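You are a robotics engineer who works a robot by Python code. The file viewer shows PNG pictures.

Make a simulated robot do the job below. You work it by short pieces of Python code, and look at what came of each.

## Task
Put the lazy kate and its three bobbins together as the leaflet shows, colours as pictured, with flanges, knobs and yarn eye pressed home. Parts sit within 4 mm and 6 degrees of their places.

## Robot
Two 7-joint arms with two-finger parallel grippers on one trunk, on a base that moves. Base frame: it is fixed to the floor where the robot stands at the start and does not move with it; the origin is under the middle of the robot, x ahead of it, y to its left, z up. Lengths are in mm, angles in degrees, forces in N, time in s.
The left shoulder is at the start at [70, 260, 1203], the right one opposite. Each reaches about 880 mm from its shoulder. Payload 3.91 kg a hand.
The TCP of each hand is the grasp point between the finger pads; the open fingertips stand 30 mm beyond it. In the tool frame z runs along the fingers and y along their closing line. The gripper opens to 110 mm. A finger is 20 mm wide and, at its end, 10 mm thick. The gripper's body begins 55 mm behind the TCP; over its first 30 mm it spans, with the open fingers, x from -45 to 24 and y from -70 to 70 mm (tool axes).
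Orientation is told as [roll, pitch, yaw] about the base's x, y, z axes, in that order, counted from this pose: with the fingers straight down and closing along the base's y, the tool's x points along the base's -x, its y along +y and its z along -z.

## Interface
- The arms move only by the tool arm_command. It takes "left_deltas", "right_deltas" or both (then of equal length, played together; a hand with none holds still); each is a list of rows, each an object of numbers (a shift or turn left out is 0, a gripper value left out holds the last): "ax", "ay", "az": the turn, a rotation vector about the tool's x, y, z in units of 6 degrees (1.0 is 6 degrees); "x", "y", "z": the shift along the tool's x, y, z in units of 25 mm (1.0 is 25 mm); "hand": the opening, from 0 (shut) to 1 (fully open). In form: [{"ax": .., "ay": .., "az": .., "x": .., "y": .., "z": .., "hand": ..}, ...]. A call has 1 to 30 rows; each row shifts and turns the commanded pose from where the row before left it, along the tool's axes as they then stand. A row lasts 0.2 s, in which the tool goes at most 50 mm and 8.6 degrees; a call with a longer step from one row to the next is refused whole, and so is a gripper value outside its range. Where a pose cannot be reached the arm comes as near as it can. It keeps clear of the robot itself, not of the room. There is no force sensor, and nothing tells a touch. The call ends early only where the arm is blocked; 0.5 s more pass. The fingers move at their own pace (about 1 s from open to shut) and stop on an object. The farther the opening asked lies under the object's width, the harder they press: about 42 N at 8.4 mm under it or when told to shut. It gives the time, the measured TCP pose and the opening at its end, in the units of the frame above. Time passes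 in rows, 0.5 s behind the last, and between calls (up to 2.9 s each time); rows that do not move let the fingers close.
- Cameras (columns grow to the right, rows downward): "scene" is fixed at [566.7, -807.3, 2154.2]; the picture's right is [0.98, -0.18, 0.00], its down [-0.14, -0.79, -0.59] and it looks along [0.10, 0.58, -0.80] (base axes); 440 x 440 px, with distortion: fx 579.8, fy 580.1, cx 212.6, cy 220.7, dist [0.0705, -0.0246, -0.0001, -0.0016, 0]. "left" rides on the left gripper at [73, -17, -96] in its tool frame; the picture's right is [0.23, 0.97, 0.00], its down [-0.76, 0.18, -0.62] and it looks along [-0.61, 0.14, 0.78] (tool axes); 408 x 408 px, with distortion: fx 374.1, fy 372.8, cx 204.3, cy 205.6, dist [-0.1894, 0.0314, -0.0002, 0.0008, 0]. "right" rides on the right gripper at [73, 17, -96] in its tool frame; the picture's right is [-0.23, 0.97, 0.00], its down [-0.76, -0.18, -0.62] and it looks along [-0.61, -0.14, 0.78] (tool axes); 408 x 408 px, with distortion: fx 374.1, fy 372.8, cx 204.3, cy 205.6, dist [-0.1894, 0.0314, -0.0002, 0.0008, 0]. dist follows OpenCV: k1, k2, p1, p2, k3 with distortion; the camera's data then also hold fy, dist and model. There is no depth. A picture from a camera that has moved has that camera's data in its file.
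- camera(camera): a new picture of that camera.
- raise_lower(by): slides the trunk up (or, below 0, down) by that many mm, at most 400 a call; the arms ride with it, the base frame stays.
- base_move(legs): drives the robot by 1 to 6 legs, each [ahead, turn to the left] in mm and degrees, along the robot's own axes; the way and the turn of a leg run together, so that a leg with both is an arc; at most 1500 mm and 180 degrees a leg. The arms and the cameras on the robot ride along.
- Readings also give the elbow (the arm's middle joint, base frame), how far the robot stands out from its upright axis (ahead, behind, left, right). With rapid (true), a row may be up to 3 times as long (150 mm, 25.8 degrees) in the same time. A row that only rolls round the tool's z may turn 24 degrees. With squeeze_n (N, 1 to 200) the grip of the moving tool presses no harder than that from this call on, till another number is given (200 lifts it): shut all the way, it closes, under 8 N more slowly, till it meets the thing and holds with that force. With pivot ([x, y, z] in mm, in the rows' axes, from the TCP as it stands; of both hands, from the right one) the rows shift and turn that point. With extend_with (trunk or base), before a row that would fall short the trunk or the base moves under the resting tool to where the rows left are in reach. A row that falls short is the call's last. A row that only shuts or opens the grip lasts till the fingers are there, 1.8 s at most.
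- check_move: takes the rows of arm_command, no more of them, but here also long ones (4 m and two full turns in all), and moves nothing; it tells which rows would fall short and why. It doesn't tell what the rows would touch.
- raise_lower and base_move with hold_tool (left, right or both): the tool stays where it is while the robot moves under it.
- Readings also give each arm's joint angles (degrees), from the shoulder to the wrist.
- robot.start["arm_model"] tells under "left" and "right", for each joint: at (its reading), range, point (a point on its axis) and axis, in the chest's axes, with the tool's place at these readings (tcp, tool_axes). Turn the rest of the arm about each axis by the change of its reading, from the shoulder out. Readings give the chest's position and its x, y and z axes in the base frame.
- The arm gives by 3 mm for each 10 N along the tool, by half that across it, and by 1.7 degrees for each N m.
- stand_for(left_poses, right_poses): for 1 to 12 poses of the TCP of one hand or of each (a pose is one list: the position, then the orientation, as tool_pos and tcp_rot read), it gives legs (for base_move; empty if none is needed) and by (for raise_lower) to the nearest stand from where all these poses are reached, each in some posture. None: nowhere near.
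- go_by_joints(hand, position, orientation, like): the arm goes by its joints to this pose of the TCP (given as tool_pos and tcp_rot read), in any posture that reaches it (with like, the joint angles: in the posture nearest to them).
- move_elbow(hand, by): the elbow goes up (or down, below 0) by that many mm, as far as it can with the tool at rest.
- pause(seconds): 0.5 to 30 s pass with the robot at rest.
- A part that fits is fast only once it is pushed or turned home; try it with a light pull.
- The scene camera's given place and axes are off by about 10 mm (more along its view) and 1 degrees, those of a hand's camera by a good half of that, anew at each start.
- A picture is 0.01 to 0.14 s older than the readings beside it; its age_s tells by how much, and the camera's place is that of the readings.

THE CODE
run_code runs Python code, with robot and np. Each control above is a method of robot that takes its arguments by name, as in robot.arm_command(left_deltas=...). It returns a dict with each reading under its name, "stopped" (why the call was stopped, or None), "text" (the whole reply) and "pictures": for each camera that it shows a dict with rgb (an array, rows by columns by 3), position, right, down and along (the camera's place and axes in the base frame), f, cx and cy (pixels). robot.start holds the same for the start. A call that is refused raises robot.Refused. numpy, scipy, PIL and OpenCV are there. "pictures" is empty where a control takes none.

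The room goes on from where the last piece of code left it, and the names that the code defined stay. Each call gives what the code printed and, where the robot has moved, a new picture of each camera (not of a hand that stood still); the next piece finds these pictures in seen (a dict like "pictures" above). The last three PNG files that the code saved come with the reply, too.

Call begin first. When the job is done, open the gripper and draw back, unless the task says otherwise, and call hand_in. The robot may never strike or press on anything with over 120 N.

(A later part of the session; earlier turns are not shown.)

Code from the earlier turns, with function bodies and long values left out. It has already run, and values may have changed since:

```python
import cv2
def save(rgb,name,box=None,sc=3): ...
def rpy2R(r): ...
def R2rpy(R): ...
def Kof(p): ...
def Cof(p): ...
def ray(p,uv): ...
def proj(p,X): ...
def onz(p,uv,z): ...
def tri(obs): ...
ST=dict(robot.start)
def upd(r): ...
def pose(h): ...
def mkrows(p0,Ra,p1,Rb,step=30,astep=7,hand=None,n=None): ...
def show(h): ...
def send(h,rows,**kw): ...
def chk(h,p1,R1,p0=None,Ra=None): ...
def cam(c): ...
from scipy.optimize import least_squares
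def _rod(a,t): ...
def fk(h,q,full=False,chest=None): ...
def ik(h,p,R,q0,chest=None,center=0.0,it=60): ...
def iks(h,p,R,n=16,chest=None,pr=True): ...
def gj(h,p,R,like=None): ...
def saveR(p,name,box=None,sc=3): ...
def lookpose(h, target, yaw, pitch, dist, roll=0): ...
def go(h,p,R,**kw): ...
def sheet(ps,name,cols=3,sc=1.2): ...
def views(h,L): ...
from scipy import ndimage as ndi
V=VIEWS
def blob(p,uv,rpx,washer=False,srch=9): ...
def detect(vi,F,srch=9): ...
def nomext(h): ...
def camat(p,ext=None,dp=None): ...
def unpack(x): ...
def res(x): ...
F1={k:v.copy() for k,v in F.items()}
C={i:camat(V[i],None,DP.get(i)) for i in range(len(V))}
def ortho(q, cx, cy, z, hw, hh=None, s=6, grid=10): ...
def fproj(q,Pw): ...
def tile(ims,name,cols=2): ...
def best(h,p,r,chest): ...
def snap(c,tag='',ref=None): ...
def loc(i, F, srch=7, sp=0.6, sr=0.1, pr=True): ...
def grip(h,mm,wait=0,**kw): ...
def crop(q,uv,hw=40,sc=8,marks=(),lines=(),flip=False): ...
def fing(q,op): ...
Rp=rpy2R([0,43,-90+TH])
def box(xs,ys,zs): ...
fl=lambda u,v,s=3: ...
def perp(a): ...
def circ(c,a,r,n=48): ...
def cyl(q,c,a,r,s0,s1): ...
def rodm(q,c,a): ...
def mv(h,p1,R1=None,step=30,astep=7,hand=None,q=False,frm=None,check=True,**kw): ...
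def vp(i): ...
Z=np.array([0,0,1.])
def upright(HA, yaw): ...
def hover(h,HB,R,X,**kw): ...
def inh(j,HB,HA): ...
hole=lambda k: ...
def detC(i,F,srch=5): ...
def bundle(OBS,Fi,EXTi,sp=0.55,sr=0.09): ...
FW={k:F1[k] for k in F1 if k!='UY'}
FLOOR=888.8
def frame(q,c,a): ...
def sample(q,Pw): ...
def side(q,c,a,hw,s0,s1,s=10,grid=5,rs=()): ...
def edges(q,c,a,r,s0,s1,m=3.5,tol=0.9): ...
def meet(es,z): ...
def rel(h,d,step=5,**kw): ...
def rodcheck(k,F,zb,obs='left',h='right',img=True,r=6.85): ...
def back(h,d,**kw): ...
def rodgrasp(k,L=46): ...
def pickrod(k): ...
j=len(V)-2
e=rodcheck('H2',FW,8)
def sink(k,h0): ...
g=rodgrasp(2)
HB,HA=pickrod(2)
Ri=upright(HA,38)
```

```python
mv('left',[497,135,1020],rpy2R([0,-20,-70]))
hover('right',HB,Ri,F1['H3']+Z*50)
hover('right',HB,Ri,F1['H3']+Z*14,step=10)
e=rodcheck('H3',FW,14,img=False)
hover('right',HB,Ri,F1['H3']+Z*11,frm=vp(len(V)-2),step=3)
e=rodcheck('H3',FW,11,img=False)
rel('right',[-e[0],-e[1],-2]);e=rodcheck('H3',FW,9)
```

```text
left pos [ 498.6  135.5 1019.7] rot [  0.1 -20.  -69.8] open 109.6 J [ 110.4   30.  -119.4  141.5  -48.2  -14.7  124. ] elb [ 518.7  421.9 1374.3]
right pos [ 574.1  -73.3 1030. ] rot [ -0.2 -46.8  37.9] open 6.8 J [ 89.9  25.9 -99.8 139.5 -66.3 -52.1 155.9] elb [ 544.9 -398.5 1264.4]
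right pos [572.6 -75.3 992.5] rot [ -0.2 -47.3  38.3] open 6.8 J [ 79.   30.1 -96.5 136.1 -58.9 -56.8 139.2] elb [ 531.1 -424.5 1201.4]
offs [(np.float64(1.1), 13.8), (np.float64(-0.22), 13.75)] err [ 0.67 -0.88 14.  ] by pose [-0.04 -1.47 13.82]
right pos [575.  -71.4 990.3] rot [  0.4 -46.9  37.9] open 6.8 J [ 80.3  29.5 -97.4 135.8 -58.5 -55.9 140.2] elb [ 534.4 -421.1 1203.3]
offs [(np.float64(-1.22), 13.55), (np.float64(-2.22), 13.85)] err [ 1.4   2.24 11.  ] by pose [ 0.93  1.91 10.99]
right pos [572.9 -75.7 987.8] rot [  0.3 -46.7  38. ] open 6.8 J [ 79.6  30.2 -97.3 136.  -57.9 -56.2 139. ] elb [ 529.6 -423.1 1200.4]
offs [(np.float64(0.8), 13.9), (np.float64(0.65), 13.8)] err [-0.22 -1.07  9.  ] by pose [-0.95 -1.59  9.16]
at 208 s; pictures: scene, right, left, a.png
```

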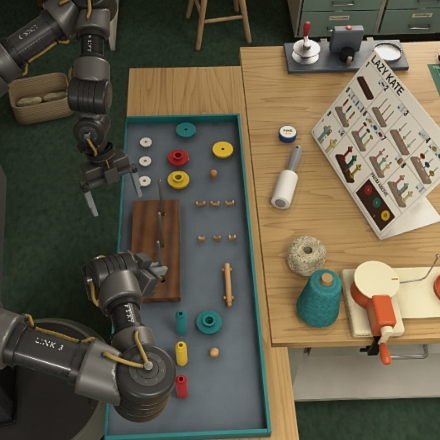

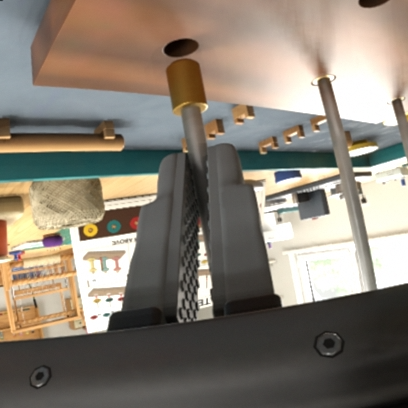

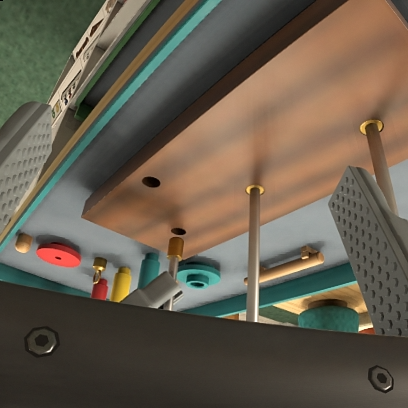

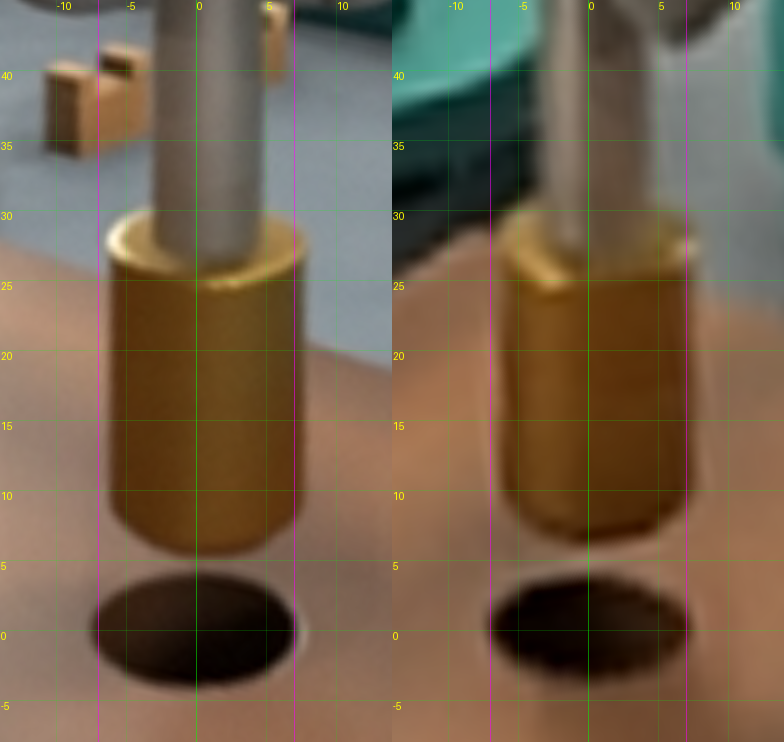

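```python
zb=9
for it in range(4):
    rel('right',[-0.7*e[0],-0.7*e[1],-0.5]);zb-=0.5;e=rodcheck('H3',FW,zb,img=False)
    if np.hypot(*e[:2])<0.5:break
if np.hypot(*e[:2])<0.5: sink('H3',zb)
```

```text
right pos [574.6 -74.1 988.3] rot [  0.3 -46.7  38. ] open 6.8 J [ 79.5  30.1 -97.2 135.8 -57.9 -56.2 139. ] elb [ 527.8 -425.  1201.2]
offs [(np.float64(0.13), 13.75), (np.float64(-0.12), 13.85)] err [ 0.16 -0.05  8.5 ] by pose [ 0.02 -0.23  8.51]
right pos [573.1 -74.1 971.6] rot [  0.3 -46.7  38. ] open 6.8 J [ 75.1  31.4 -95.8 134.3 -54.2 -57.6 131.9] elb [ 522.9 -430.4 1175.8]
went 16.699999999999932
right pos [572.4 -75.3 959.3] rot [  0.2 -47.1  38.1] open 6.8 J [ 70.5  33.  -94.  132.9 -49.2 -58.7 123.5] elb [ 509.1 -440.7 1151.5]
went 29.0
view 76 corr [-0.52 -0.32 -0.02  0.05  0.02 -0.04] {'H4': [0.1, -0.1], 'UR': [-0.0, 0.1]}
at 213 s; pictures: scene, right, a.png
```

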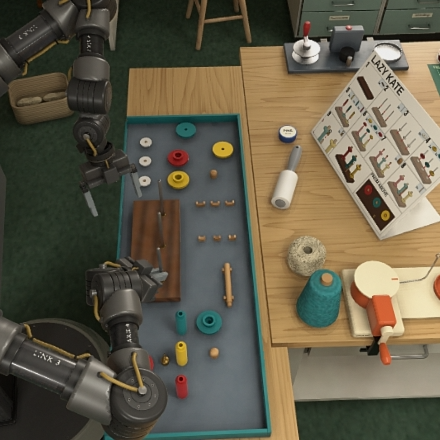

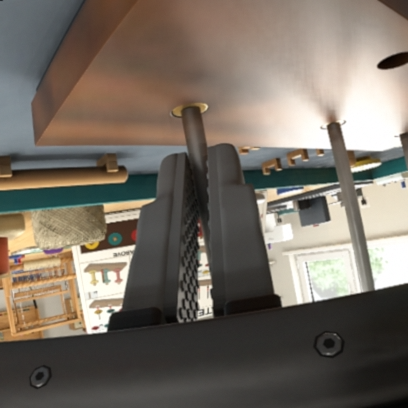

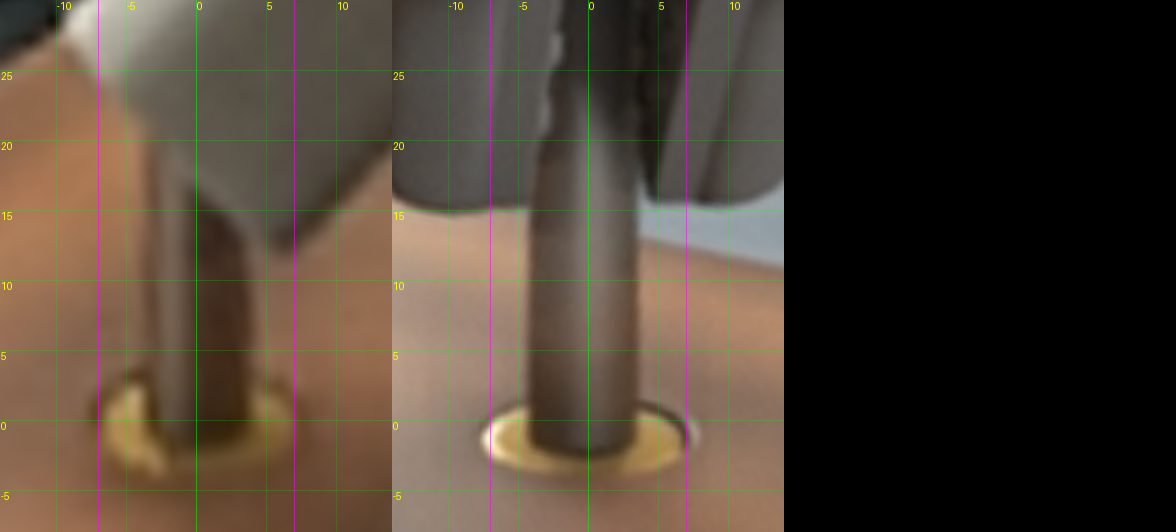

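```python
FW.pop('H3')
grip('right',30);back('right',45,step=15);rel('right',[0,-30,70],step=20)
mv('right',[600,-200,1150],rpy2R([0,-25,60]))
def tcp_for(X,R,hb): return np.array(X,float)-R@np.array(hb,float)
def bestR(h,p,R,chest):
    b=None
    for q0 in ([112,20,-122,85,-65,20,60],[90,40,-80,110,-60,-40,120],[50,20,-50,110,-30,-60,80]):
        q,e,m=ik(h,p,R,q0,chest,center=0.3,it=40)
        if e<1 and (b is None or m>b[1]):b=(q,m)
    return None if b is None else (np.round(b[0]),round(b[1]))
for ch in ([124,0,1268],[40,0,1268],[40,0,1350]):
    print(ch)
    for X,yaw in [(F1['W1'],-20),(F1['W3'],-20),([670,340,905],-20),(F1['H1'],-15),(F1['H1']+Z*150,-15),(F1['H3'],-15),(F1['H3']+Z*150,-15)]:
        R=rpy2R([0,-37,yaw]);print('  ',np.round(X),bestR('left',tcp_for(X,R,[0,0,27]),R,ch))
```

```text
right opening 29.7
right pos [548.2 -96.6 986.5] rot [  0.3 -47.1  38.1] open 29.7 J [  80.    32.2 -100.2  141.8  -59.1  -60.2  142.7] elb [ 525.5 -435.  1201.4]
right pos [ 548.3 -108.4 1020.5] rot [  0.2 -47.   38. ] open 29.7 J [ 112.    21.4 -147.4  143.7   -1.5  -58.9  125.8] elb [ 535.6 -382.5 1377.5]
right pos [ 601.8 -201.5 1149.8] rot [ -0.2 -24.9  60. ] open 29.7 J [ 131.3   42.6 -123.8  125.8  -45.6   12.1  115.3] elb [ 427.  -498.7 1450.8]
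[124, 0, 1268]
   [596. 423. 899.] (array([ 12.,  76., -30., 120., -42., -24.,  88.]), 24)
   [576. 274. 899.] (array([ 65.,  63., -93., 134., -42., -50., 116.]), 10)
   [670 340 905] (array([ 44.,  62., -54., 115., -53., -33.,  98.]), 29)
   [613. 135. 916.] None
   [ 613.  135. 1066.] None
   [588. -64. 916.] (array([  26.,   -2.,  -55.,  113.,  -20., -102.,   61.]), 13)
   [ 588.  -64. 1066.] None
[40, 0, 1268]
   [596. 423. 899.] (array([ 58.,  72., -77., 106., -37., -18.,  91.]), 38)
   [576. 274. 899.] (array([ 52.,  55., -66., 119., -55., -41., 109.]), 25)
   [670 340 905] (array([ 71.,  56., -88.,  98., -40., -22.,  99.]), 44)
   [613. 135. 916.] (array([ 80.,  30., -98., 112., -62., -46., 147.]), 22)
   [ 613.  135. 1066.] (array([ 111.,   26., -110.,  121.,  -64.,  -26.,  167.]), 5)
   [588. -64. 916.] (array([ 30.,  -6., -43., 100., -31., -94.,  60.]), 17)
   [ 588.  -64. 1066.] (array([  43.,  -11.,  -46.,  108.,    8., -115.,   28.]), 0)
[40, 0, 1350]
   [596. 423. 899.] (array([ 48.,  66., -78.,  97., -25., -18.,  82.]), 47)
   [576. 274. 899.] (array([ 28.,  48., -46., 109., -44., -44.,  83.]), 35)
   [670 340 905] (array([ 61.,  52., -87.,  89., -30., -22.,  90.]), 54)
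   [613. 135. 916.] (array([ 59.,  32., -85., 104., -48., -54., 120.]), 36)
   [ 613.  135. 1066.] (array([  96.,   28., -107.,  118.,  -64.,  -37.,  160.]), 12)
   [588. -64. 916.] (array([ 47.,   2., -69.,  87., -57., -73., 114.]), 25)
   [ 588.  -64. 1066.] (array([  33.,   -9.,  -43.,  105.,  -10., -104.,   41.]), 11)
at 219 s; pictures: scene, right
```

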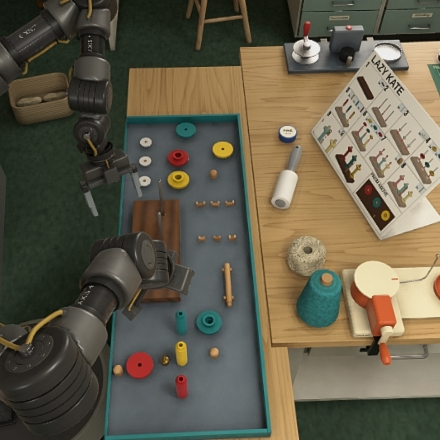

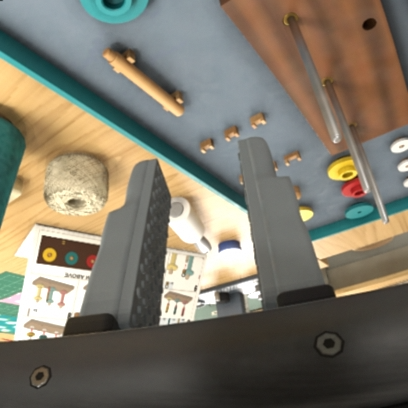

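```python
upd(robot.raise_lower(by=85));upd(robot.base_move(legs=[[-110,0]]));print(ST['robot x, y, heading'],ST['chest position']);show('left');show('right')
mv('left',[470,280,1100],rpy2R([0,-25,-40]))
Rw=rpy2R([0,-37,-15])
mv('left',[500,330,985],Rw)
i=snap('left');loc(i,FW);saveR(V[i],'a.png',(0,0,408,300),4)
```

```text
[12.8, -0.5, 0.0] [9.6, 0.5, 1350.7]
left pos [ 385.7  137.  1107.2] rot [  0.2 -20.1 -69.7] open 109.6 J [ 110.8   30.2 -119.1  141.6  -48.3  -14.3  124.2] elb [ 408.5  425.  1456.7]
right pos [ 487.2 -201.2 1236.4] rot [ -0.2 -24.9  60. ] open 29.7 J [ 131.4   42.7 -123.5  125.7  -45.9   12.6  115.4] elb [ 316.4 -497.5 1533.6]
left pos [ 471.6  278.4 1097.5] rot [ -0.3 -24.8 -39.9] open 109.6 J [ 111.5   55.8 -123.5  131.5  -48.9  -13.6  119.2] elb [ 309.8  558.4 1419. ]
left pos [501.8 330.8 985. ] rot [  0.1 -37.  -14.9] open 109.6 J [  83.8   62.5 -121.1  122.6  -22.   -40.7  110.1] elb [ 278.8  583.2 1317.8]
view 77 corr [ 0.56  0.2   0.1   0.04 -0.03 -0.02] {'W1': [0.1, -0.0], 'W2': [-0.1, -0.1], 'W3': [-0.0, 0.1]}
at 226 s; pictures: scene, right, left, a.png
```

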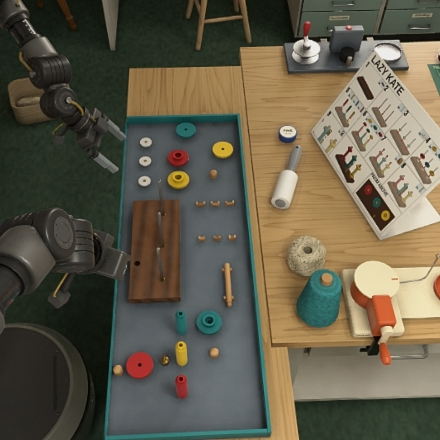

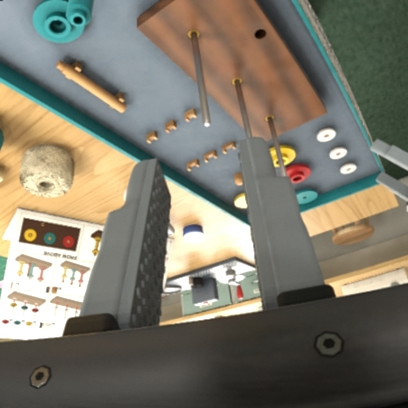

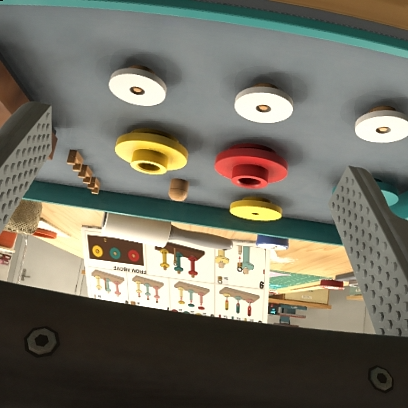

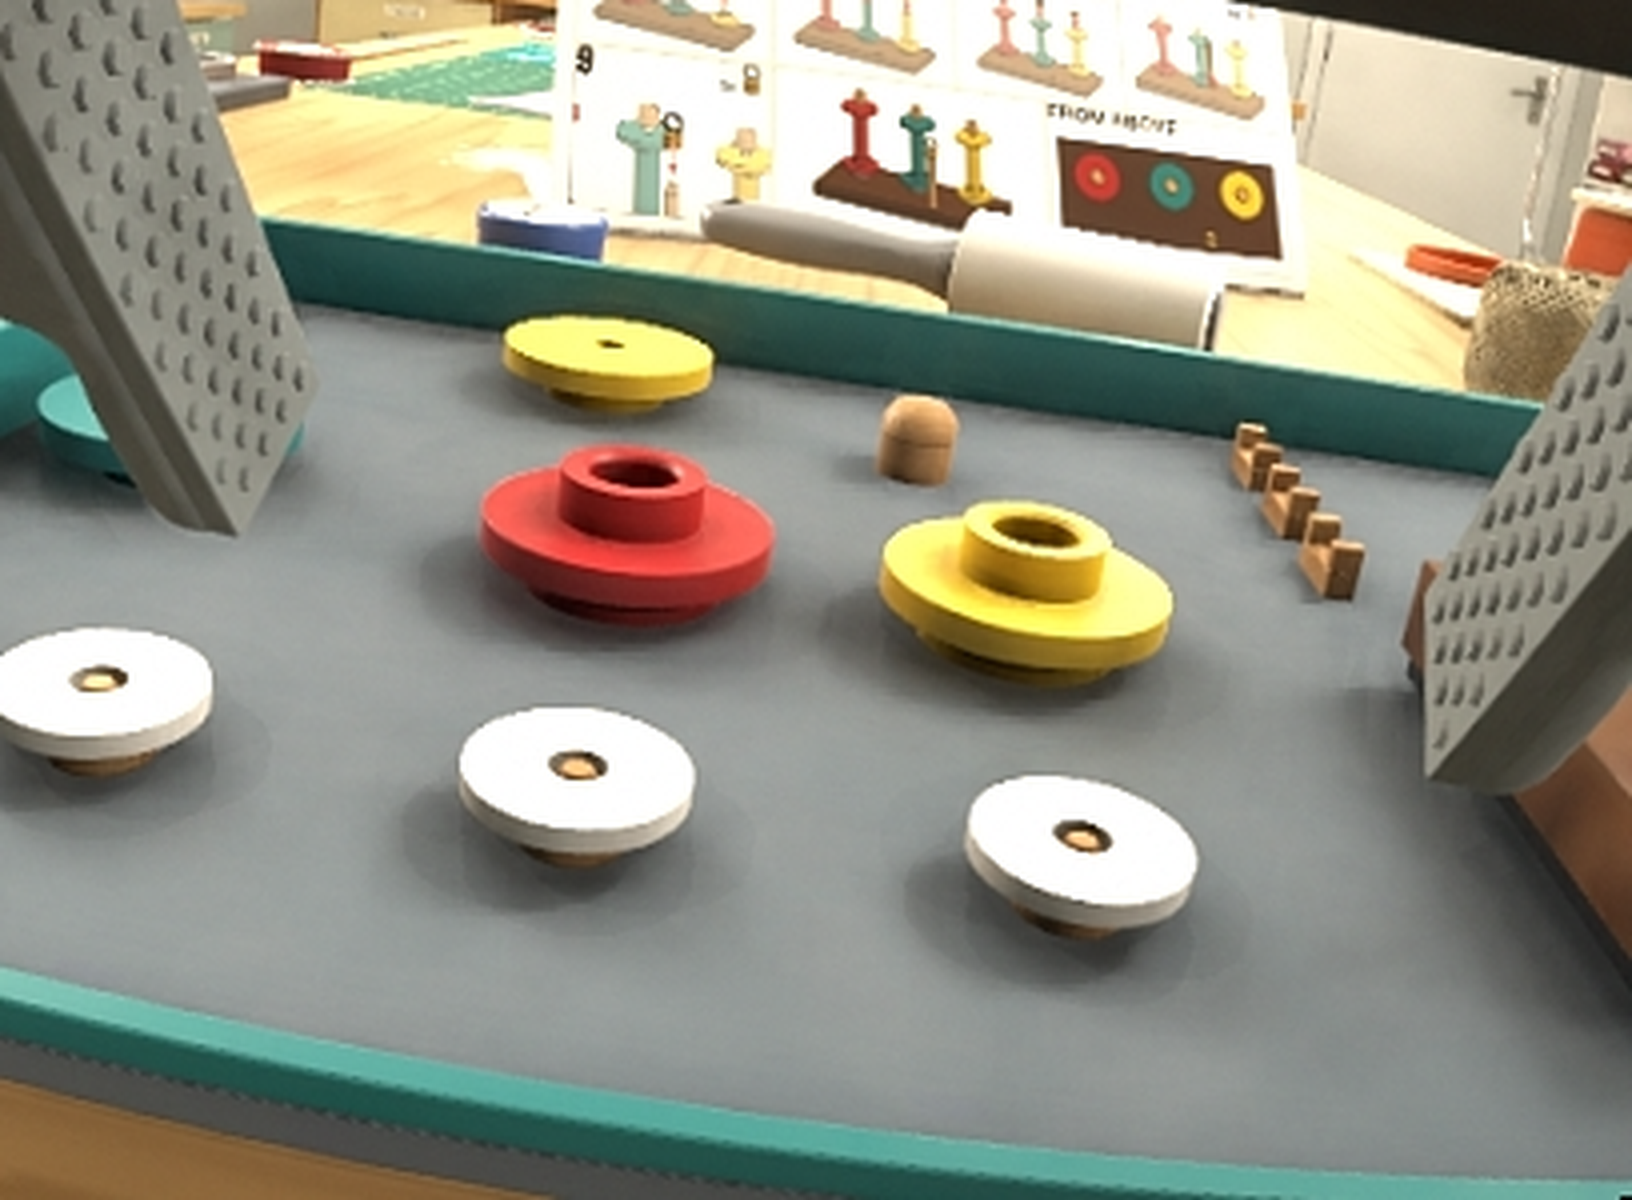

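```python
def rays(q,uv):
    x=cv2.undistortPointsIter(np.asarray(uv,float).reshape(-1,1,2),Kof(q),np.array(q['dist']),None,None,(3,30,1e-9))[:,0]
    d=np.c_[x,np.ones(len(x))]@Cof(q).T;return d/np.linalg.norm(d,axis=1)[:,None]
def rim(q,c,r,m,ang=None,n=48,minG=1.0):
    # edge points near a level circle; ang=(a0,a1) degrees, 0 = far side from the camera
    c=np.array(c,float);w=c-q['position'];a0=np.arctan2(w[1],w[0])
    th=a0+np.radians(np.linspace(0,360,n,endpoint=False) if ang is None else np.linspace(*ang,n))
    e=np.stack([np.cos(th),np.sin(th),0*th],-1);t=np.arange(-m-1,m+1.01,0.1);Pw=c+e[:,None,:]*(r+t)[None,:,None]
    uv=fproj(q,Pw);I=sample(q,Pw);G=np.linalg.norm(ndi.gaussian_filter1d(I,2,axis=1,order=1),axis=2)[:,10:-10]
    k=G.argmax(1);ok=(k>0)&(k<G.shape[1]-1)&(G.max(1)>minG)&(uv.min((1,2))>2)&(uv.max((1,2))<405)
    return uv[np.arange(n),k+10][ok]
def circfit(vs,c,r,m=2.0,fixz=False,fixr=False,ang=None,pr=True,its=3):
    x=np.r_[c,r].astype(float);x0=x.copy()
    for it in range(its):
        Ds=[]
        for v in vs:
            q=C[v] if not isinstance(v,dict) else v;uv=rim(q,x[:3],x[3],m if it==0 else min(m,1.2),ang)
            if len(uv)>8:Ds.append((q['position'],rays(q,uv)))
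        def f(y):
            R=[np.linalg.norm((o+d*((y[2]-o[2])/d[:,2])[:,None]-y[:3])[:,:2],axis=1)-y[3] for o,d in Ds]
            return np.r_[np.concatenate(R),(y[2]-x0[2])*(100 if fixz else .01),(y[3]-x0[3])*(100 if fixr else .01)]
        s=least_squares(f,x,loss='soft_l1',f_scale=0.15);x=s.x
    if pr:print('circle',x,'n',len(s.fun),'med res',round(float(np.median(np.abs(s.fun))),2))
    return x
for k in('W1','W2','W3'):circfit([0,1,2,3,4,5,77],F1[k],18,m=3)
LR=tri([(C[0],(408-563/3,408-594/3)),(C[4],(218,72)),(C[77],(408-635/4,300-470/4))])[0];LY=tri([(C[0],(408-838/3,408-678/3)),(C[4],(311,110)),(C[77],(408-1035/4,300-530/4))])[0]
LT=tri([(C[27],(174,83)),(C[26],((655-489)/1.2,(522-489)/1.2)),(C[15],(228/1.2,347/1.2))])[0];print(LR,LY,LT)
tile([side(C[77],np.r_[X[:2],FLOOR],Z,36,-15,40,10) for X in(LR,LY,F1['W2'],[806,347])],'a.png')
```

```text
circle [595.69 422.87 899.47  17.28] n 297 med res 0.15
circle [586.16 348.44 899.35  17.31] n 329 med res 0.12
circle [576.48 274.03 899.5   17.22] n 324 med res 0.1
[681.95 344.37 912.06] [671.13 262.68 912.38] [ 683.02 -187.6   909.33]
at 226 s; pictures: a.png
```

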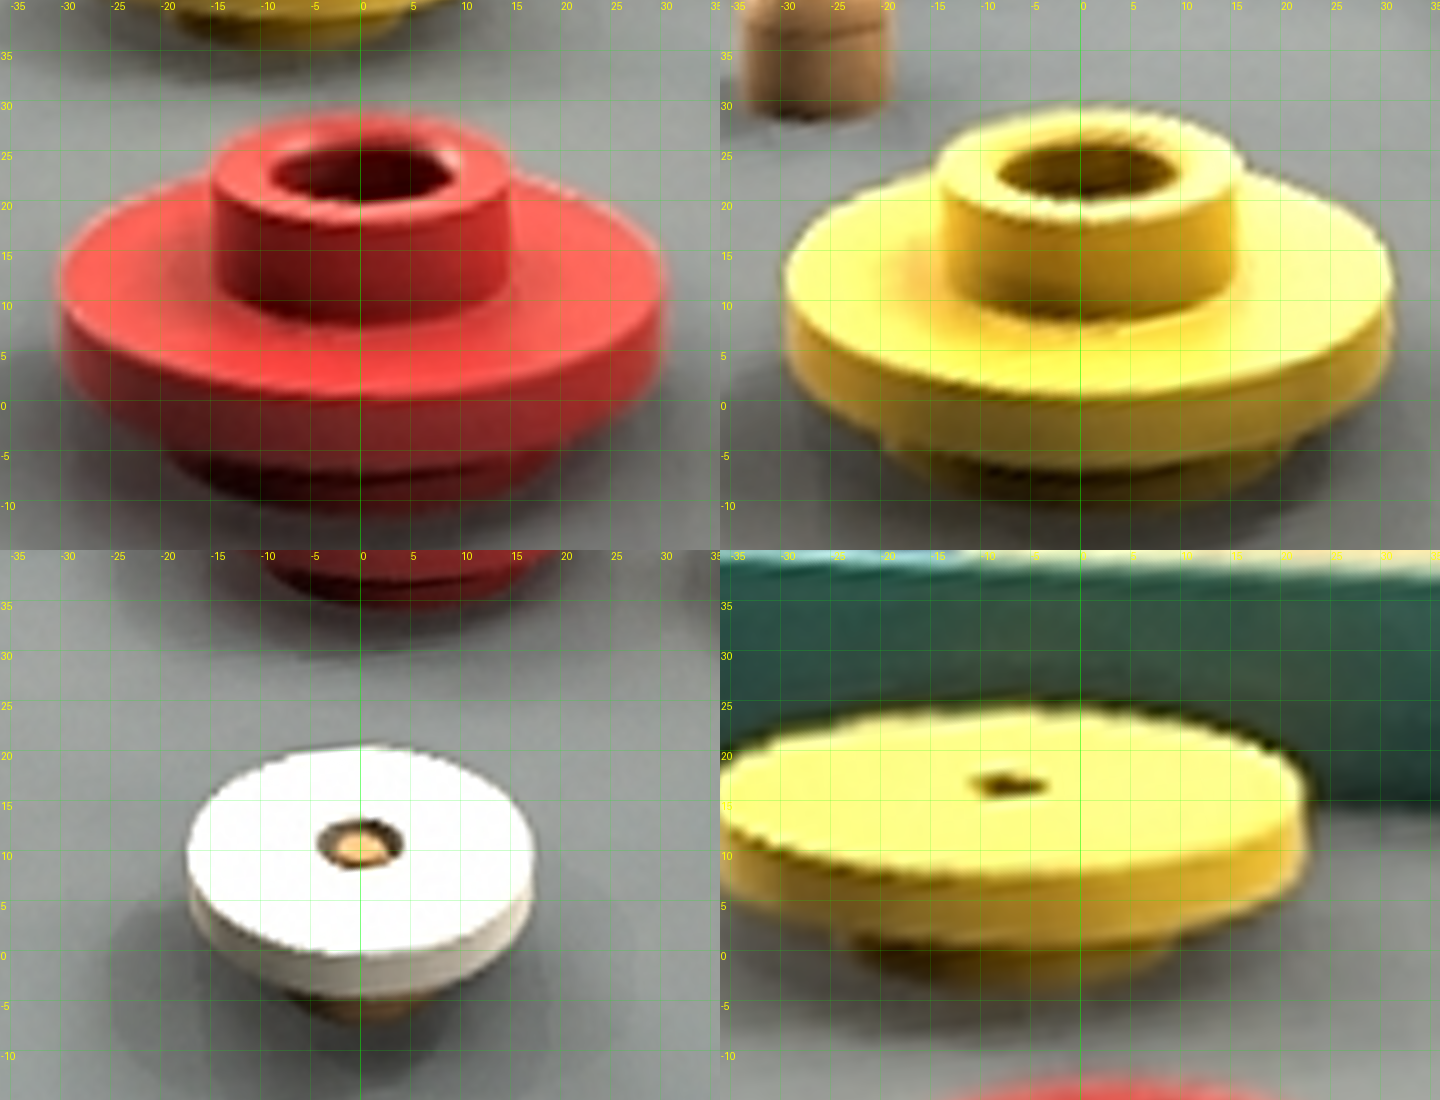

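```python
FLOOR=886.8
Rw=rpy2R([0,-40,-14]);HW=np.array([5,0,25.5])
def partpose(i,c,r,m=2.5,ang=None):
    # level circle of known height: xy from one view
    return circfit([i],c,r,m=m,fixz=True,fixr=True,ang=ang,pr=False)[:3]
def washm(q,c): return cyl(q,c,Z,17,-2,2)+[circ(c+Z*2,Z,4.4)]
def approachW(k):
    c=F1[k]-Z*2
    hover('left',HW,Rw,c+Z*60,hand=52/110)
    hover('left',HW,Rw,c+Z*12,step=12)
    i=snap('left');loc(i,FW);print('off',inh(i,HW,Z)[0]-c)
    hover('left',HW,Rw,c,frm=vp(i),step=4)
    i=snap('left');loc(i,FW);e=inh(i,HW,Z)[0]-c;print('off',e);return i,c,e
i,c,e=approachW('W3')
crop(C[i],fproj(C[i],c),100,4,lines=washm(C[i],c)+fing(C[i],ST['left_opening']),flip=True).save('a.png')
```

```text
left pos [563.9 276.7 980.9] rot [ -0.2 -40.3 -14.1] open 51.8 J [  83.8   50.4 -119.1  114.5  -23.1  -42.   117.3] elb [ 344.7  535.  1306.3]
left pos [564.4 277.  931.6] rot [  0.4 -40.2 -14.1] open 51.8 J [  77.2   48.  -120.9  108.6  -13.5  -42.5  110.7] elb [ 346.9  522.4 1272. ]
view 78 corr [-0.07  0.51 -0.31  0.01  0.    0.  ] {'W3': [-0.0, 0.0]}
off [ 0.17  0.56 11.18]
left pos [563.8 276.  921.1] rot [ -0.3 -39.6 -14.2] open 51.8 J [  75.9   47.7 -120.8  107.2  -12.3  -41.1  109.5] elb [ 345.5  522.3 1268.4]
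view 79 corr [ 0.11  0.75  0.12  0.   -0.    0.  ] {'W3': [-0.0, -0.0]}
off [-0.56 -0.46  0.97]
at 230 s; pictures: scene, left, a.png
```

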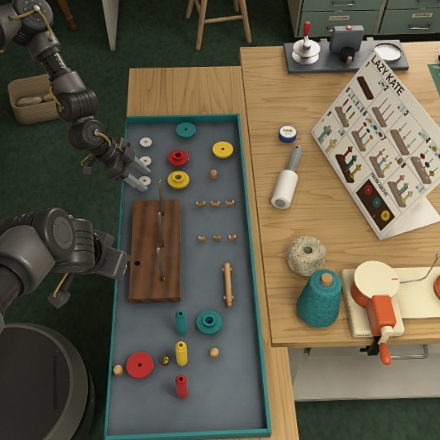

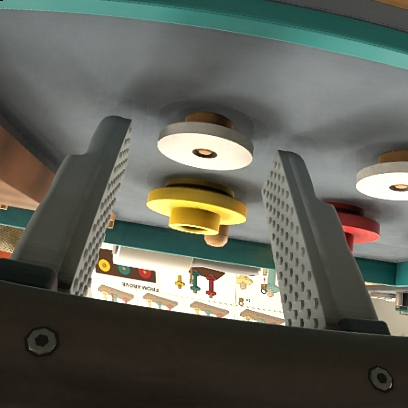

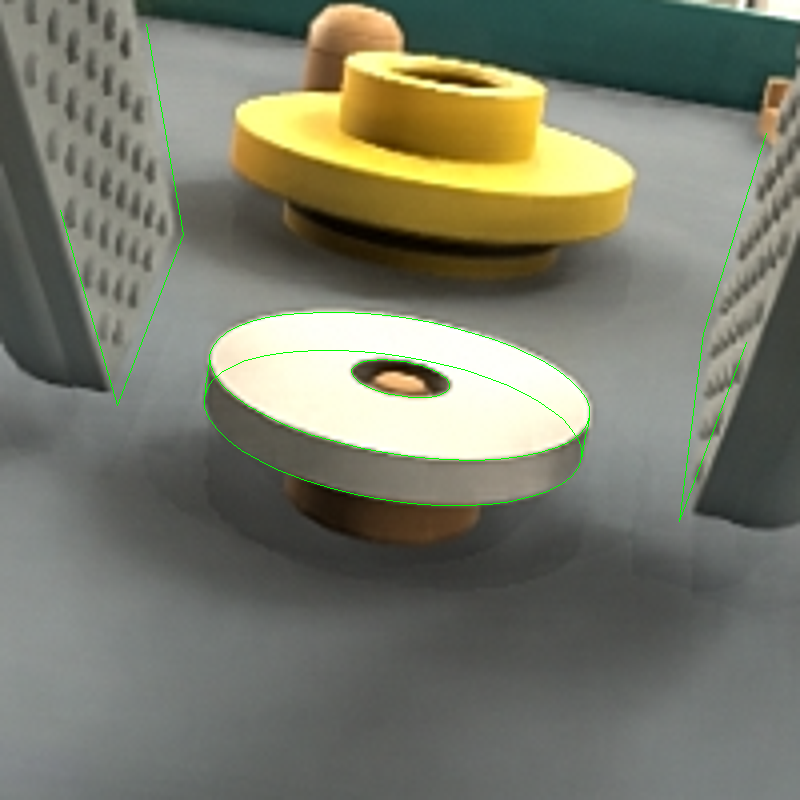

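```python
rel('left',[0.6,0.4,-1.5])
i=snap('left');loc(i,FW);print('off',inh(i,HW,Z)[0]-c)
tp,tR=vp(i);hb=tR.T@(c-tp);ha=tR.T@Z;print(hb,ha)
grip('left',0,squeeze_n=25)
rel('left',[0,0,30],step=6)
i=snap('left');hb[1]=0
b,a=inh(i,hb,ha)
def washm(q,c,a=Z): return cyl(q,c,a,17,-2,2)+[circ(c+a*2,a,4.4)]
crop(C[i],fproj(C[i],b),70,6,lines=washm(C[i],b,a),flip=True).save('a.png')
```

```text
left pos [564.9 277.5 920.2] rot [ -0.3 -39.6 -14.1] open 51.8 J [  75.7   47.7 -120.8  106.9  -12.   -41.   109.4] elb [ 345.5  522.3 1268.4]
view 80 corr [-0.19 -0.45 -0.44 -0.    0.   -0.  ] {'W3': [0.0, 0.0]}
off [ 0.24 -0.15 -0.49]
[ 4.9   0.08 24.95] [-0.64 -0.   -0.77]
left opening 32.4
left pos [564.9 277.8 949.7] rot [ -0.3 -39.6 -14.1] open 32.4 J [  79.6   48.9 -120.4  110.3  -17.   -41.3  113. ] elb [ 343.6  526.5 1285. ]
at 233 s; pictures: scene, left, a.png
```

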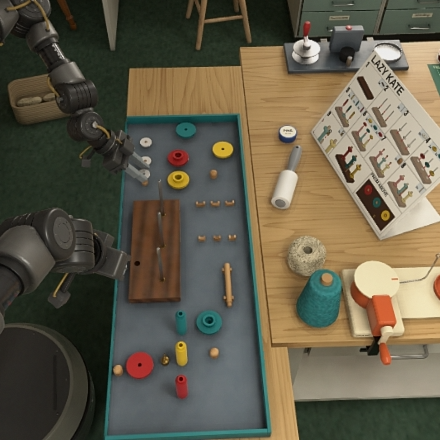

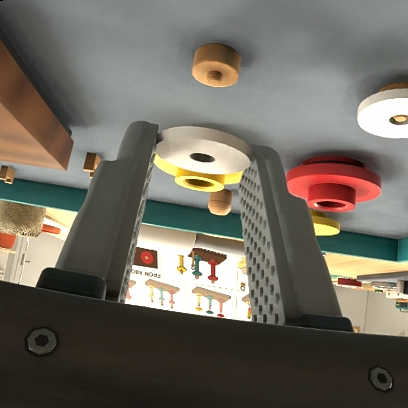

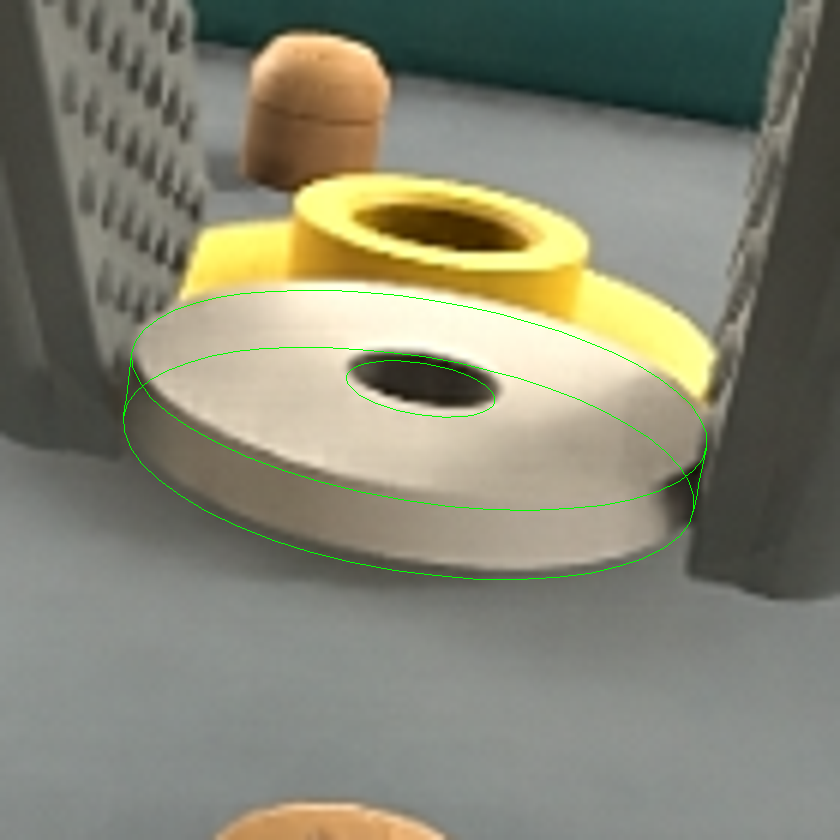

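```python
FW.pop('W3');HB,HA=hb,ha
TIP={k:F1[k]+Z*140 for k in('H1','H2','H3')}
Rw=upright(HA,-14)
hover('left',HB,Rw,[570,260,1090])
p,R=lookpose('right',TIP['H1'],72,-30,290);print(p,chk('right',p,R))
mv('right',p,R,hand=1)
hover('left',HB,Rw,TIP['H1']+Z*35)
hover('left',HB,Rw,TIP['H1']+Z*18,step=8)
j=snap('left');i=snap('right');b,a=inh(j,HB,HA);print(b-TIP['H1'])
tile([side(C[v],TIP['H1'],Z,28,-30,35,12,rs=[4,17]) for v in(j,i)],'a.png')
```

```text
left pos [ 557.4  262.6 1112.6] rot [ -0.4 -39.8 -13.5] open 32.4 J [ 103.3   49.2 -115.9  126.1  -49.4  -35.8  143.2] elb [ 349.5  528.7 1403.9]
[ 547.83   10.5  1151.83] every row is in reach
right pos [ 546.5   12.6 1152.6] rot [  0.4 -30.3  71.9] open 109.9 J [ 111.7   13.5 -117.9  103.7  -34.2    5.3  112. ] elb [ 439.2 -321.7 1474.8]
left pos [ 599.9  139.9 1113.8] rot [ -0.5 -39.8 -13.5] open 32.4 J [ 102.8   25.9 -114.   114.5  -55.2  -34.7  159.2] elb [ 430.3  401.2 1417.5]
left pos [ 603.3  135.7 1095.7] rot [  0.1 -39.2 -14.4] open 32.4 J [ 100.5   25.4 -114.4  112.9  -53.9  -35.7  157. ] elb [ 435.5  396.9 1403.9]
[ 1.93 -1.93 16.99]
at 240 s; pictures: scene, right, left, a.png
```

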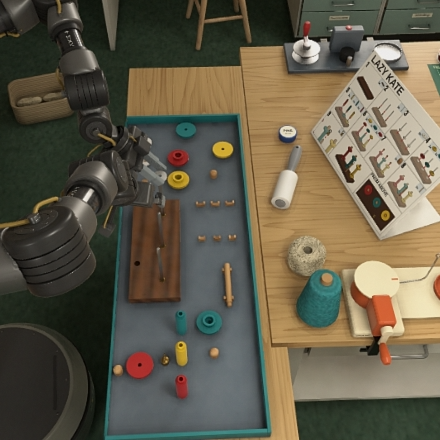

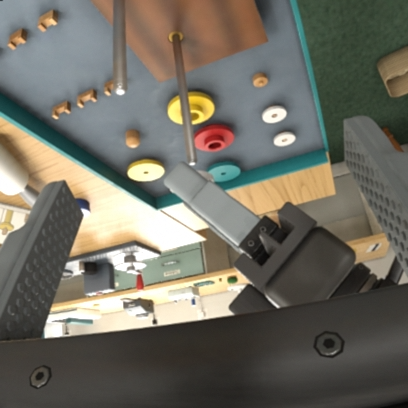

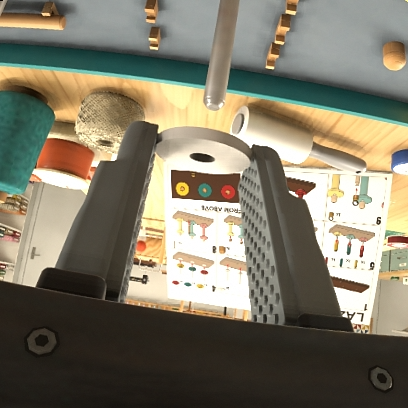

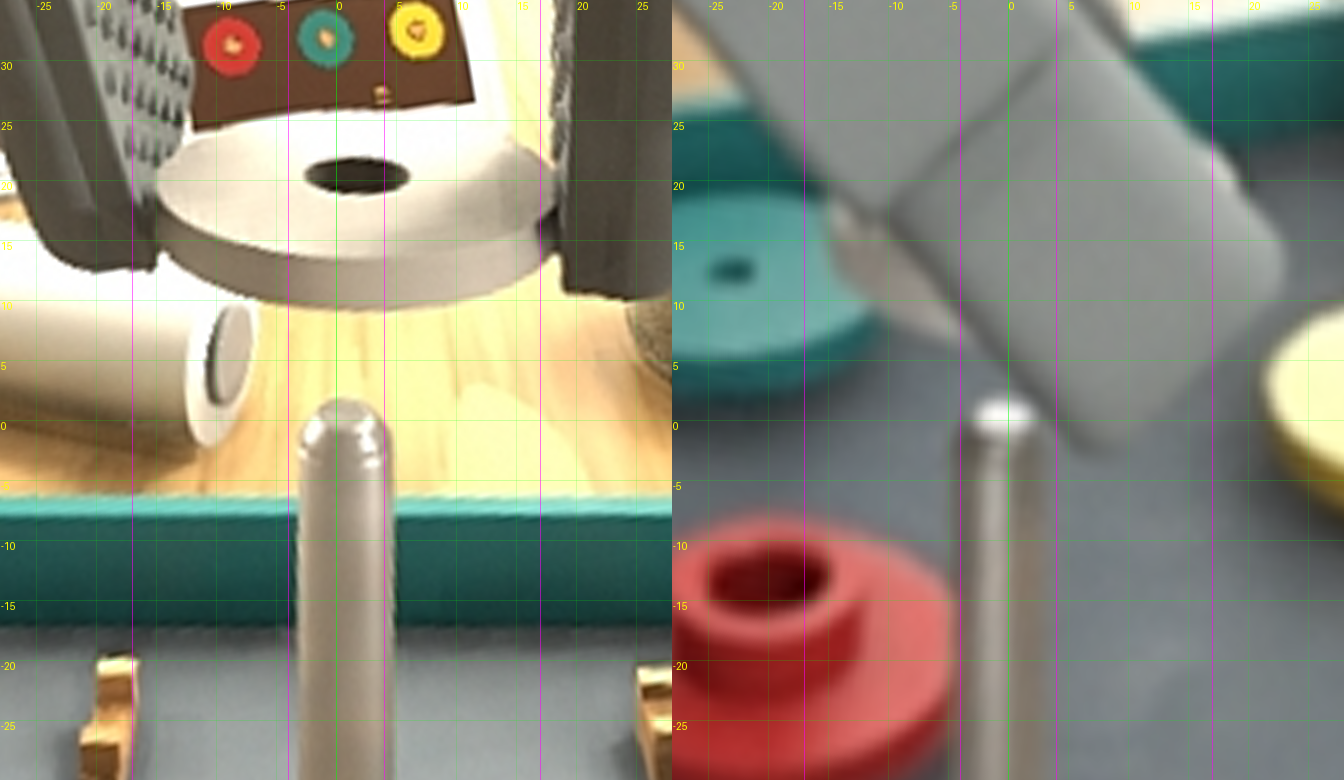

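```python
def solve2(vs,X,offs):
    A=np.array([frame(C[v],np.array(X,float),Z)[1][:2] for v in vs]);return np.linalg.lstsq(A,np.array(offs,float),rcond=None)[0]
def look(h,X,hw=28,s0=-25,s1=30,rs=(4,17),s=12,name='a.png',rod=True):
    o='left' if h=='right' else 'right'
    j=snap(h);i=snap(o);b,a=inh(j,HB,HA)
    print('by pose',b-X,'tilt',np.degrees(a[:2]),'as offsets',[round(float(frame(C[v],X,Z)[1]@(b-X)),2) for v in(j,i)])
    if rod:print('rod offs',[(round(float(e['off']),2),round(e['wid'],1)) for e in[edges(C[v],X,Z,3.9,-22,-8,m=2.5,tol=.6) for v in(j,i)]])
    tile([side(C[v],X,Z,hw,s0,s1,s,rs=rs) for v in(j,i)],name);return j,i
e=solve2((j,i),TIP['H1'],(1.05,2.7));print(e)
rel('left',[-e[0]*.85,-e[1]*.85,-10],step=3)
j,i=look('left',TIP['H1'])
```

```text
[ 2.34 -1.36]
left pos [ 600.5  137.1 1086.3] rot [  0.  -39.2 -14.4] open 32.4 J [  99.3   25.7 -114.7  113.   -53.1  -37.   156.3] elb [ 435.8  397.1 1396.2]
by pose [-0.88 -0.57  7.59] tilt [ 0.33 -0.33] as offsets [0.68, -0.52]
rod offs [(0.75, 8.0), (-1.33, 7.7)]
at 241 s; pictures: scene, left, a.png
```

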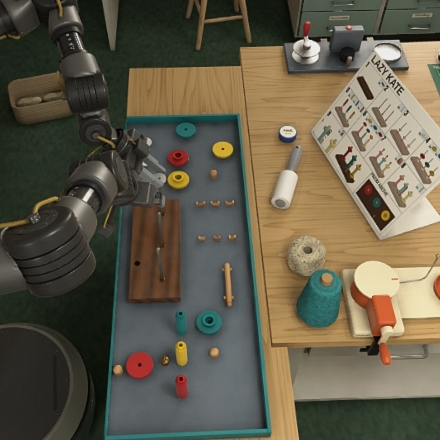

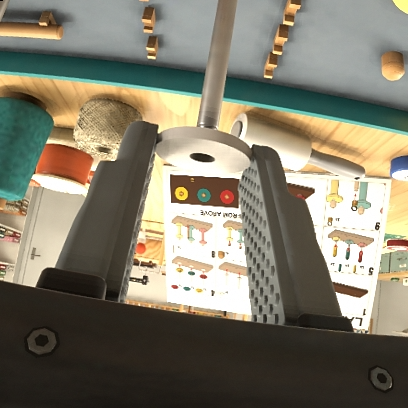

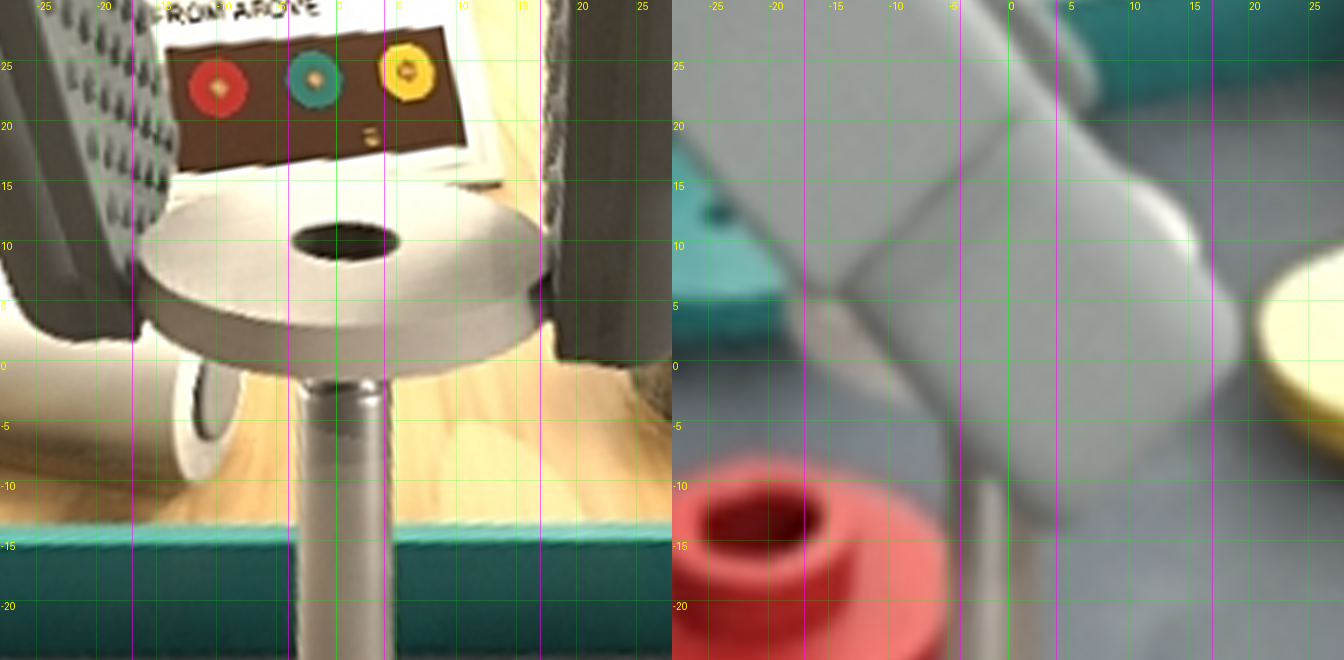

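```python
rel('left',[0,0,-20],step=2)
j,i=look('left',TIP['H1'],s0=-40,s1=15,rod=False)
```

```text
left pos [ 599.5  137.3 1066.3] rot [  0.  -39.2 -14.3] open 32.4 J [  96.6   25.7 -115.1  111.8  -51.2  -38.9  154. ] elb [ 435.5  397.8 1380.2]
by pose [ -1.88  -0.35 -12.41] tilt [ 0.33 -0.33] as offsets [0.6, -1.5]
at 243 s; pictures: scene, left, a.png
```

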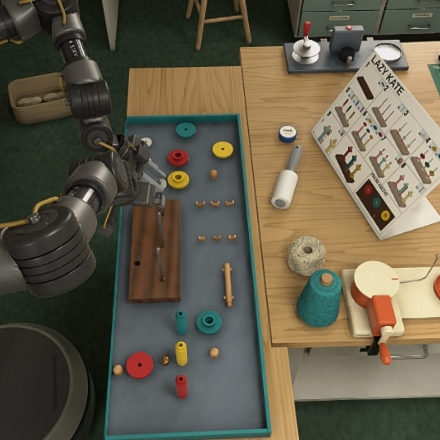

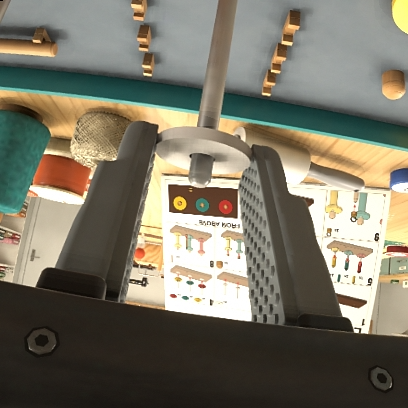

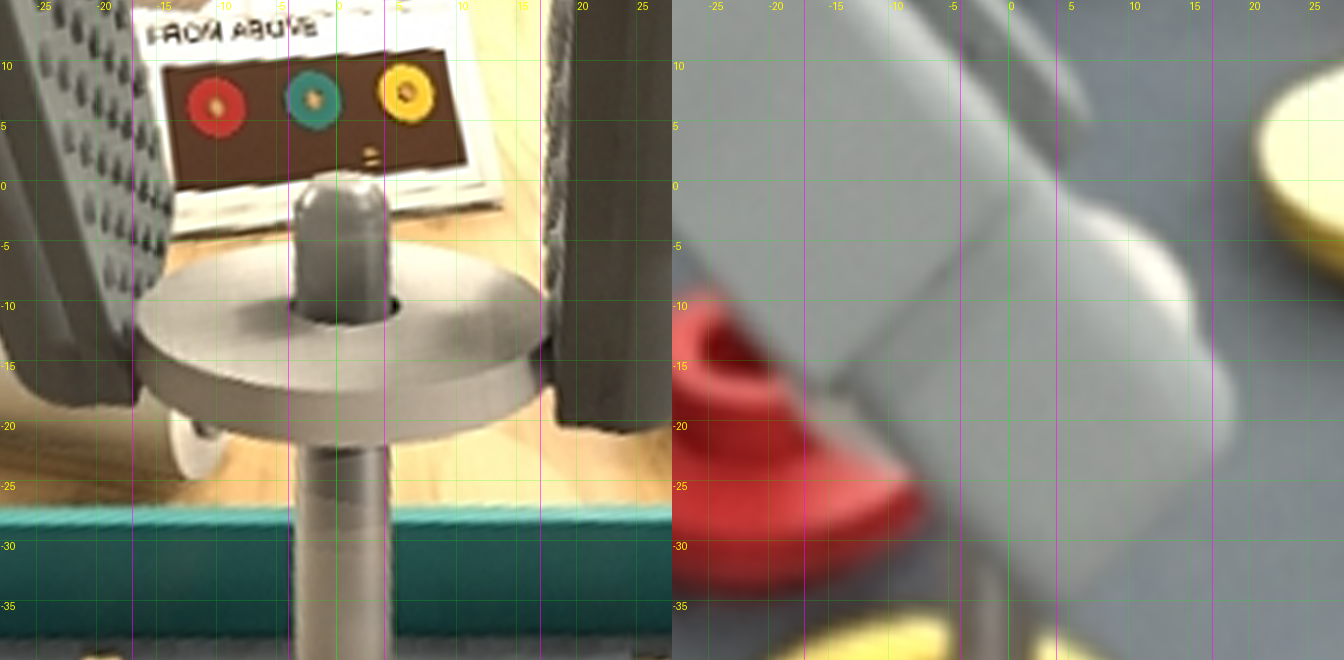

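```python
rel('left',[0.5,0,-65],step=6)
j=snap('left');i=snap('right');print(inh(j,HB,HA)[0]-F1['H1']);ims=[crop(C[i],(210,150),110,4,flip=True)]
rel('left',[0,0,-42],step=6)
j=snap('left');i=snap('right');print(inh(j,HB,HA)[0]-F1['H1']);ims+=[crop(C[i],(210,110),110,4,flip=True)]
tile(ims,'a.png')
```

```text
left pos [ 599.6  137.3 1000.1] rot [  0.  -39.2 -14.4] open 32.4 J [  88.    25.2 -118.4  106.1  -40.3  -43.8  144.3] elb [ 437.7  395.7 1329.7]
[-1.78 -0.37 61.39]
left pos [601.5 137.2 958.2] rot [  0.  -39.3 -14.4] open 32.4 J [  83.5   24.6 -120.6  101.7  -32.8  -44.9  138.2] elb [ 437.3  394.  1301.4]
[ 0.15 -0.48 19.51]
at 248 s; pictures: scene, left, a.png
```

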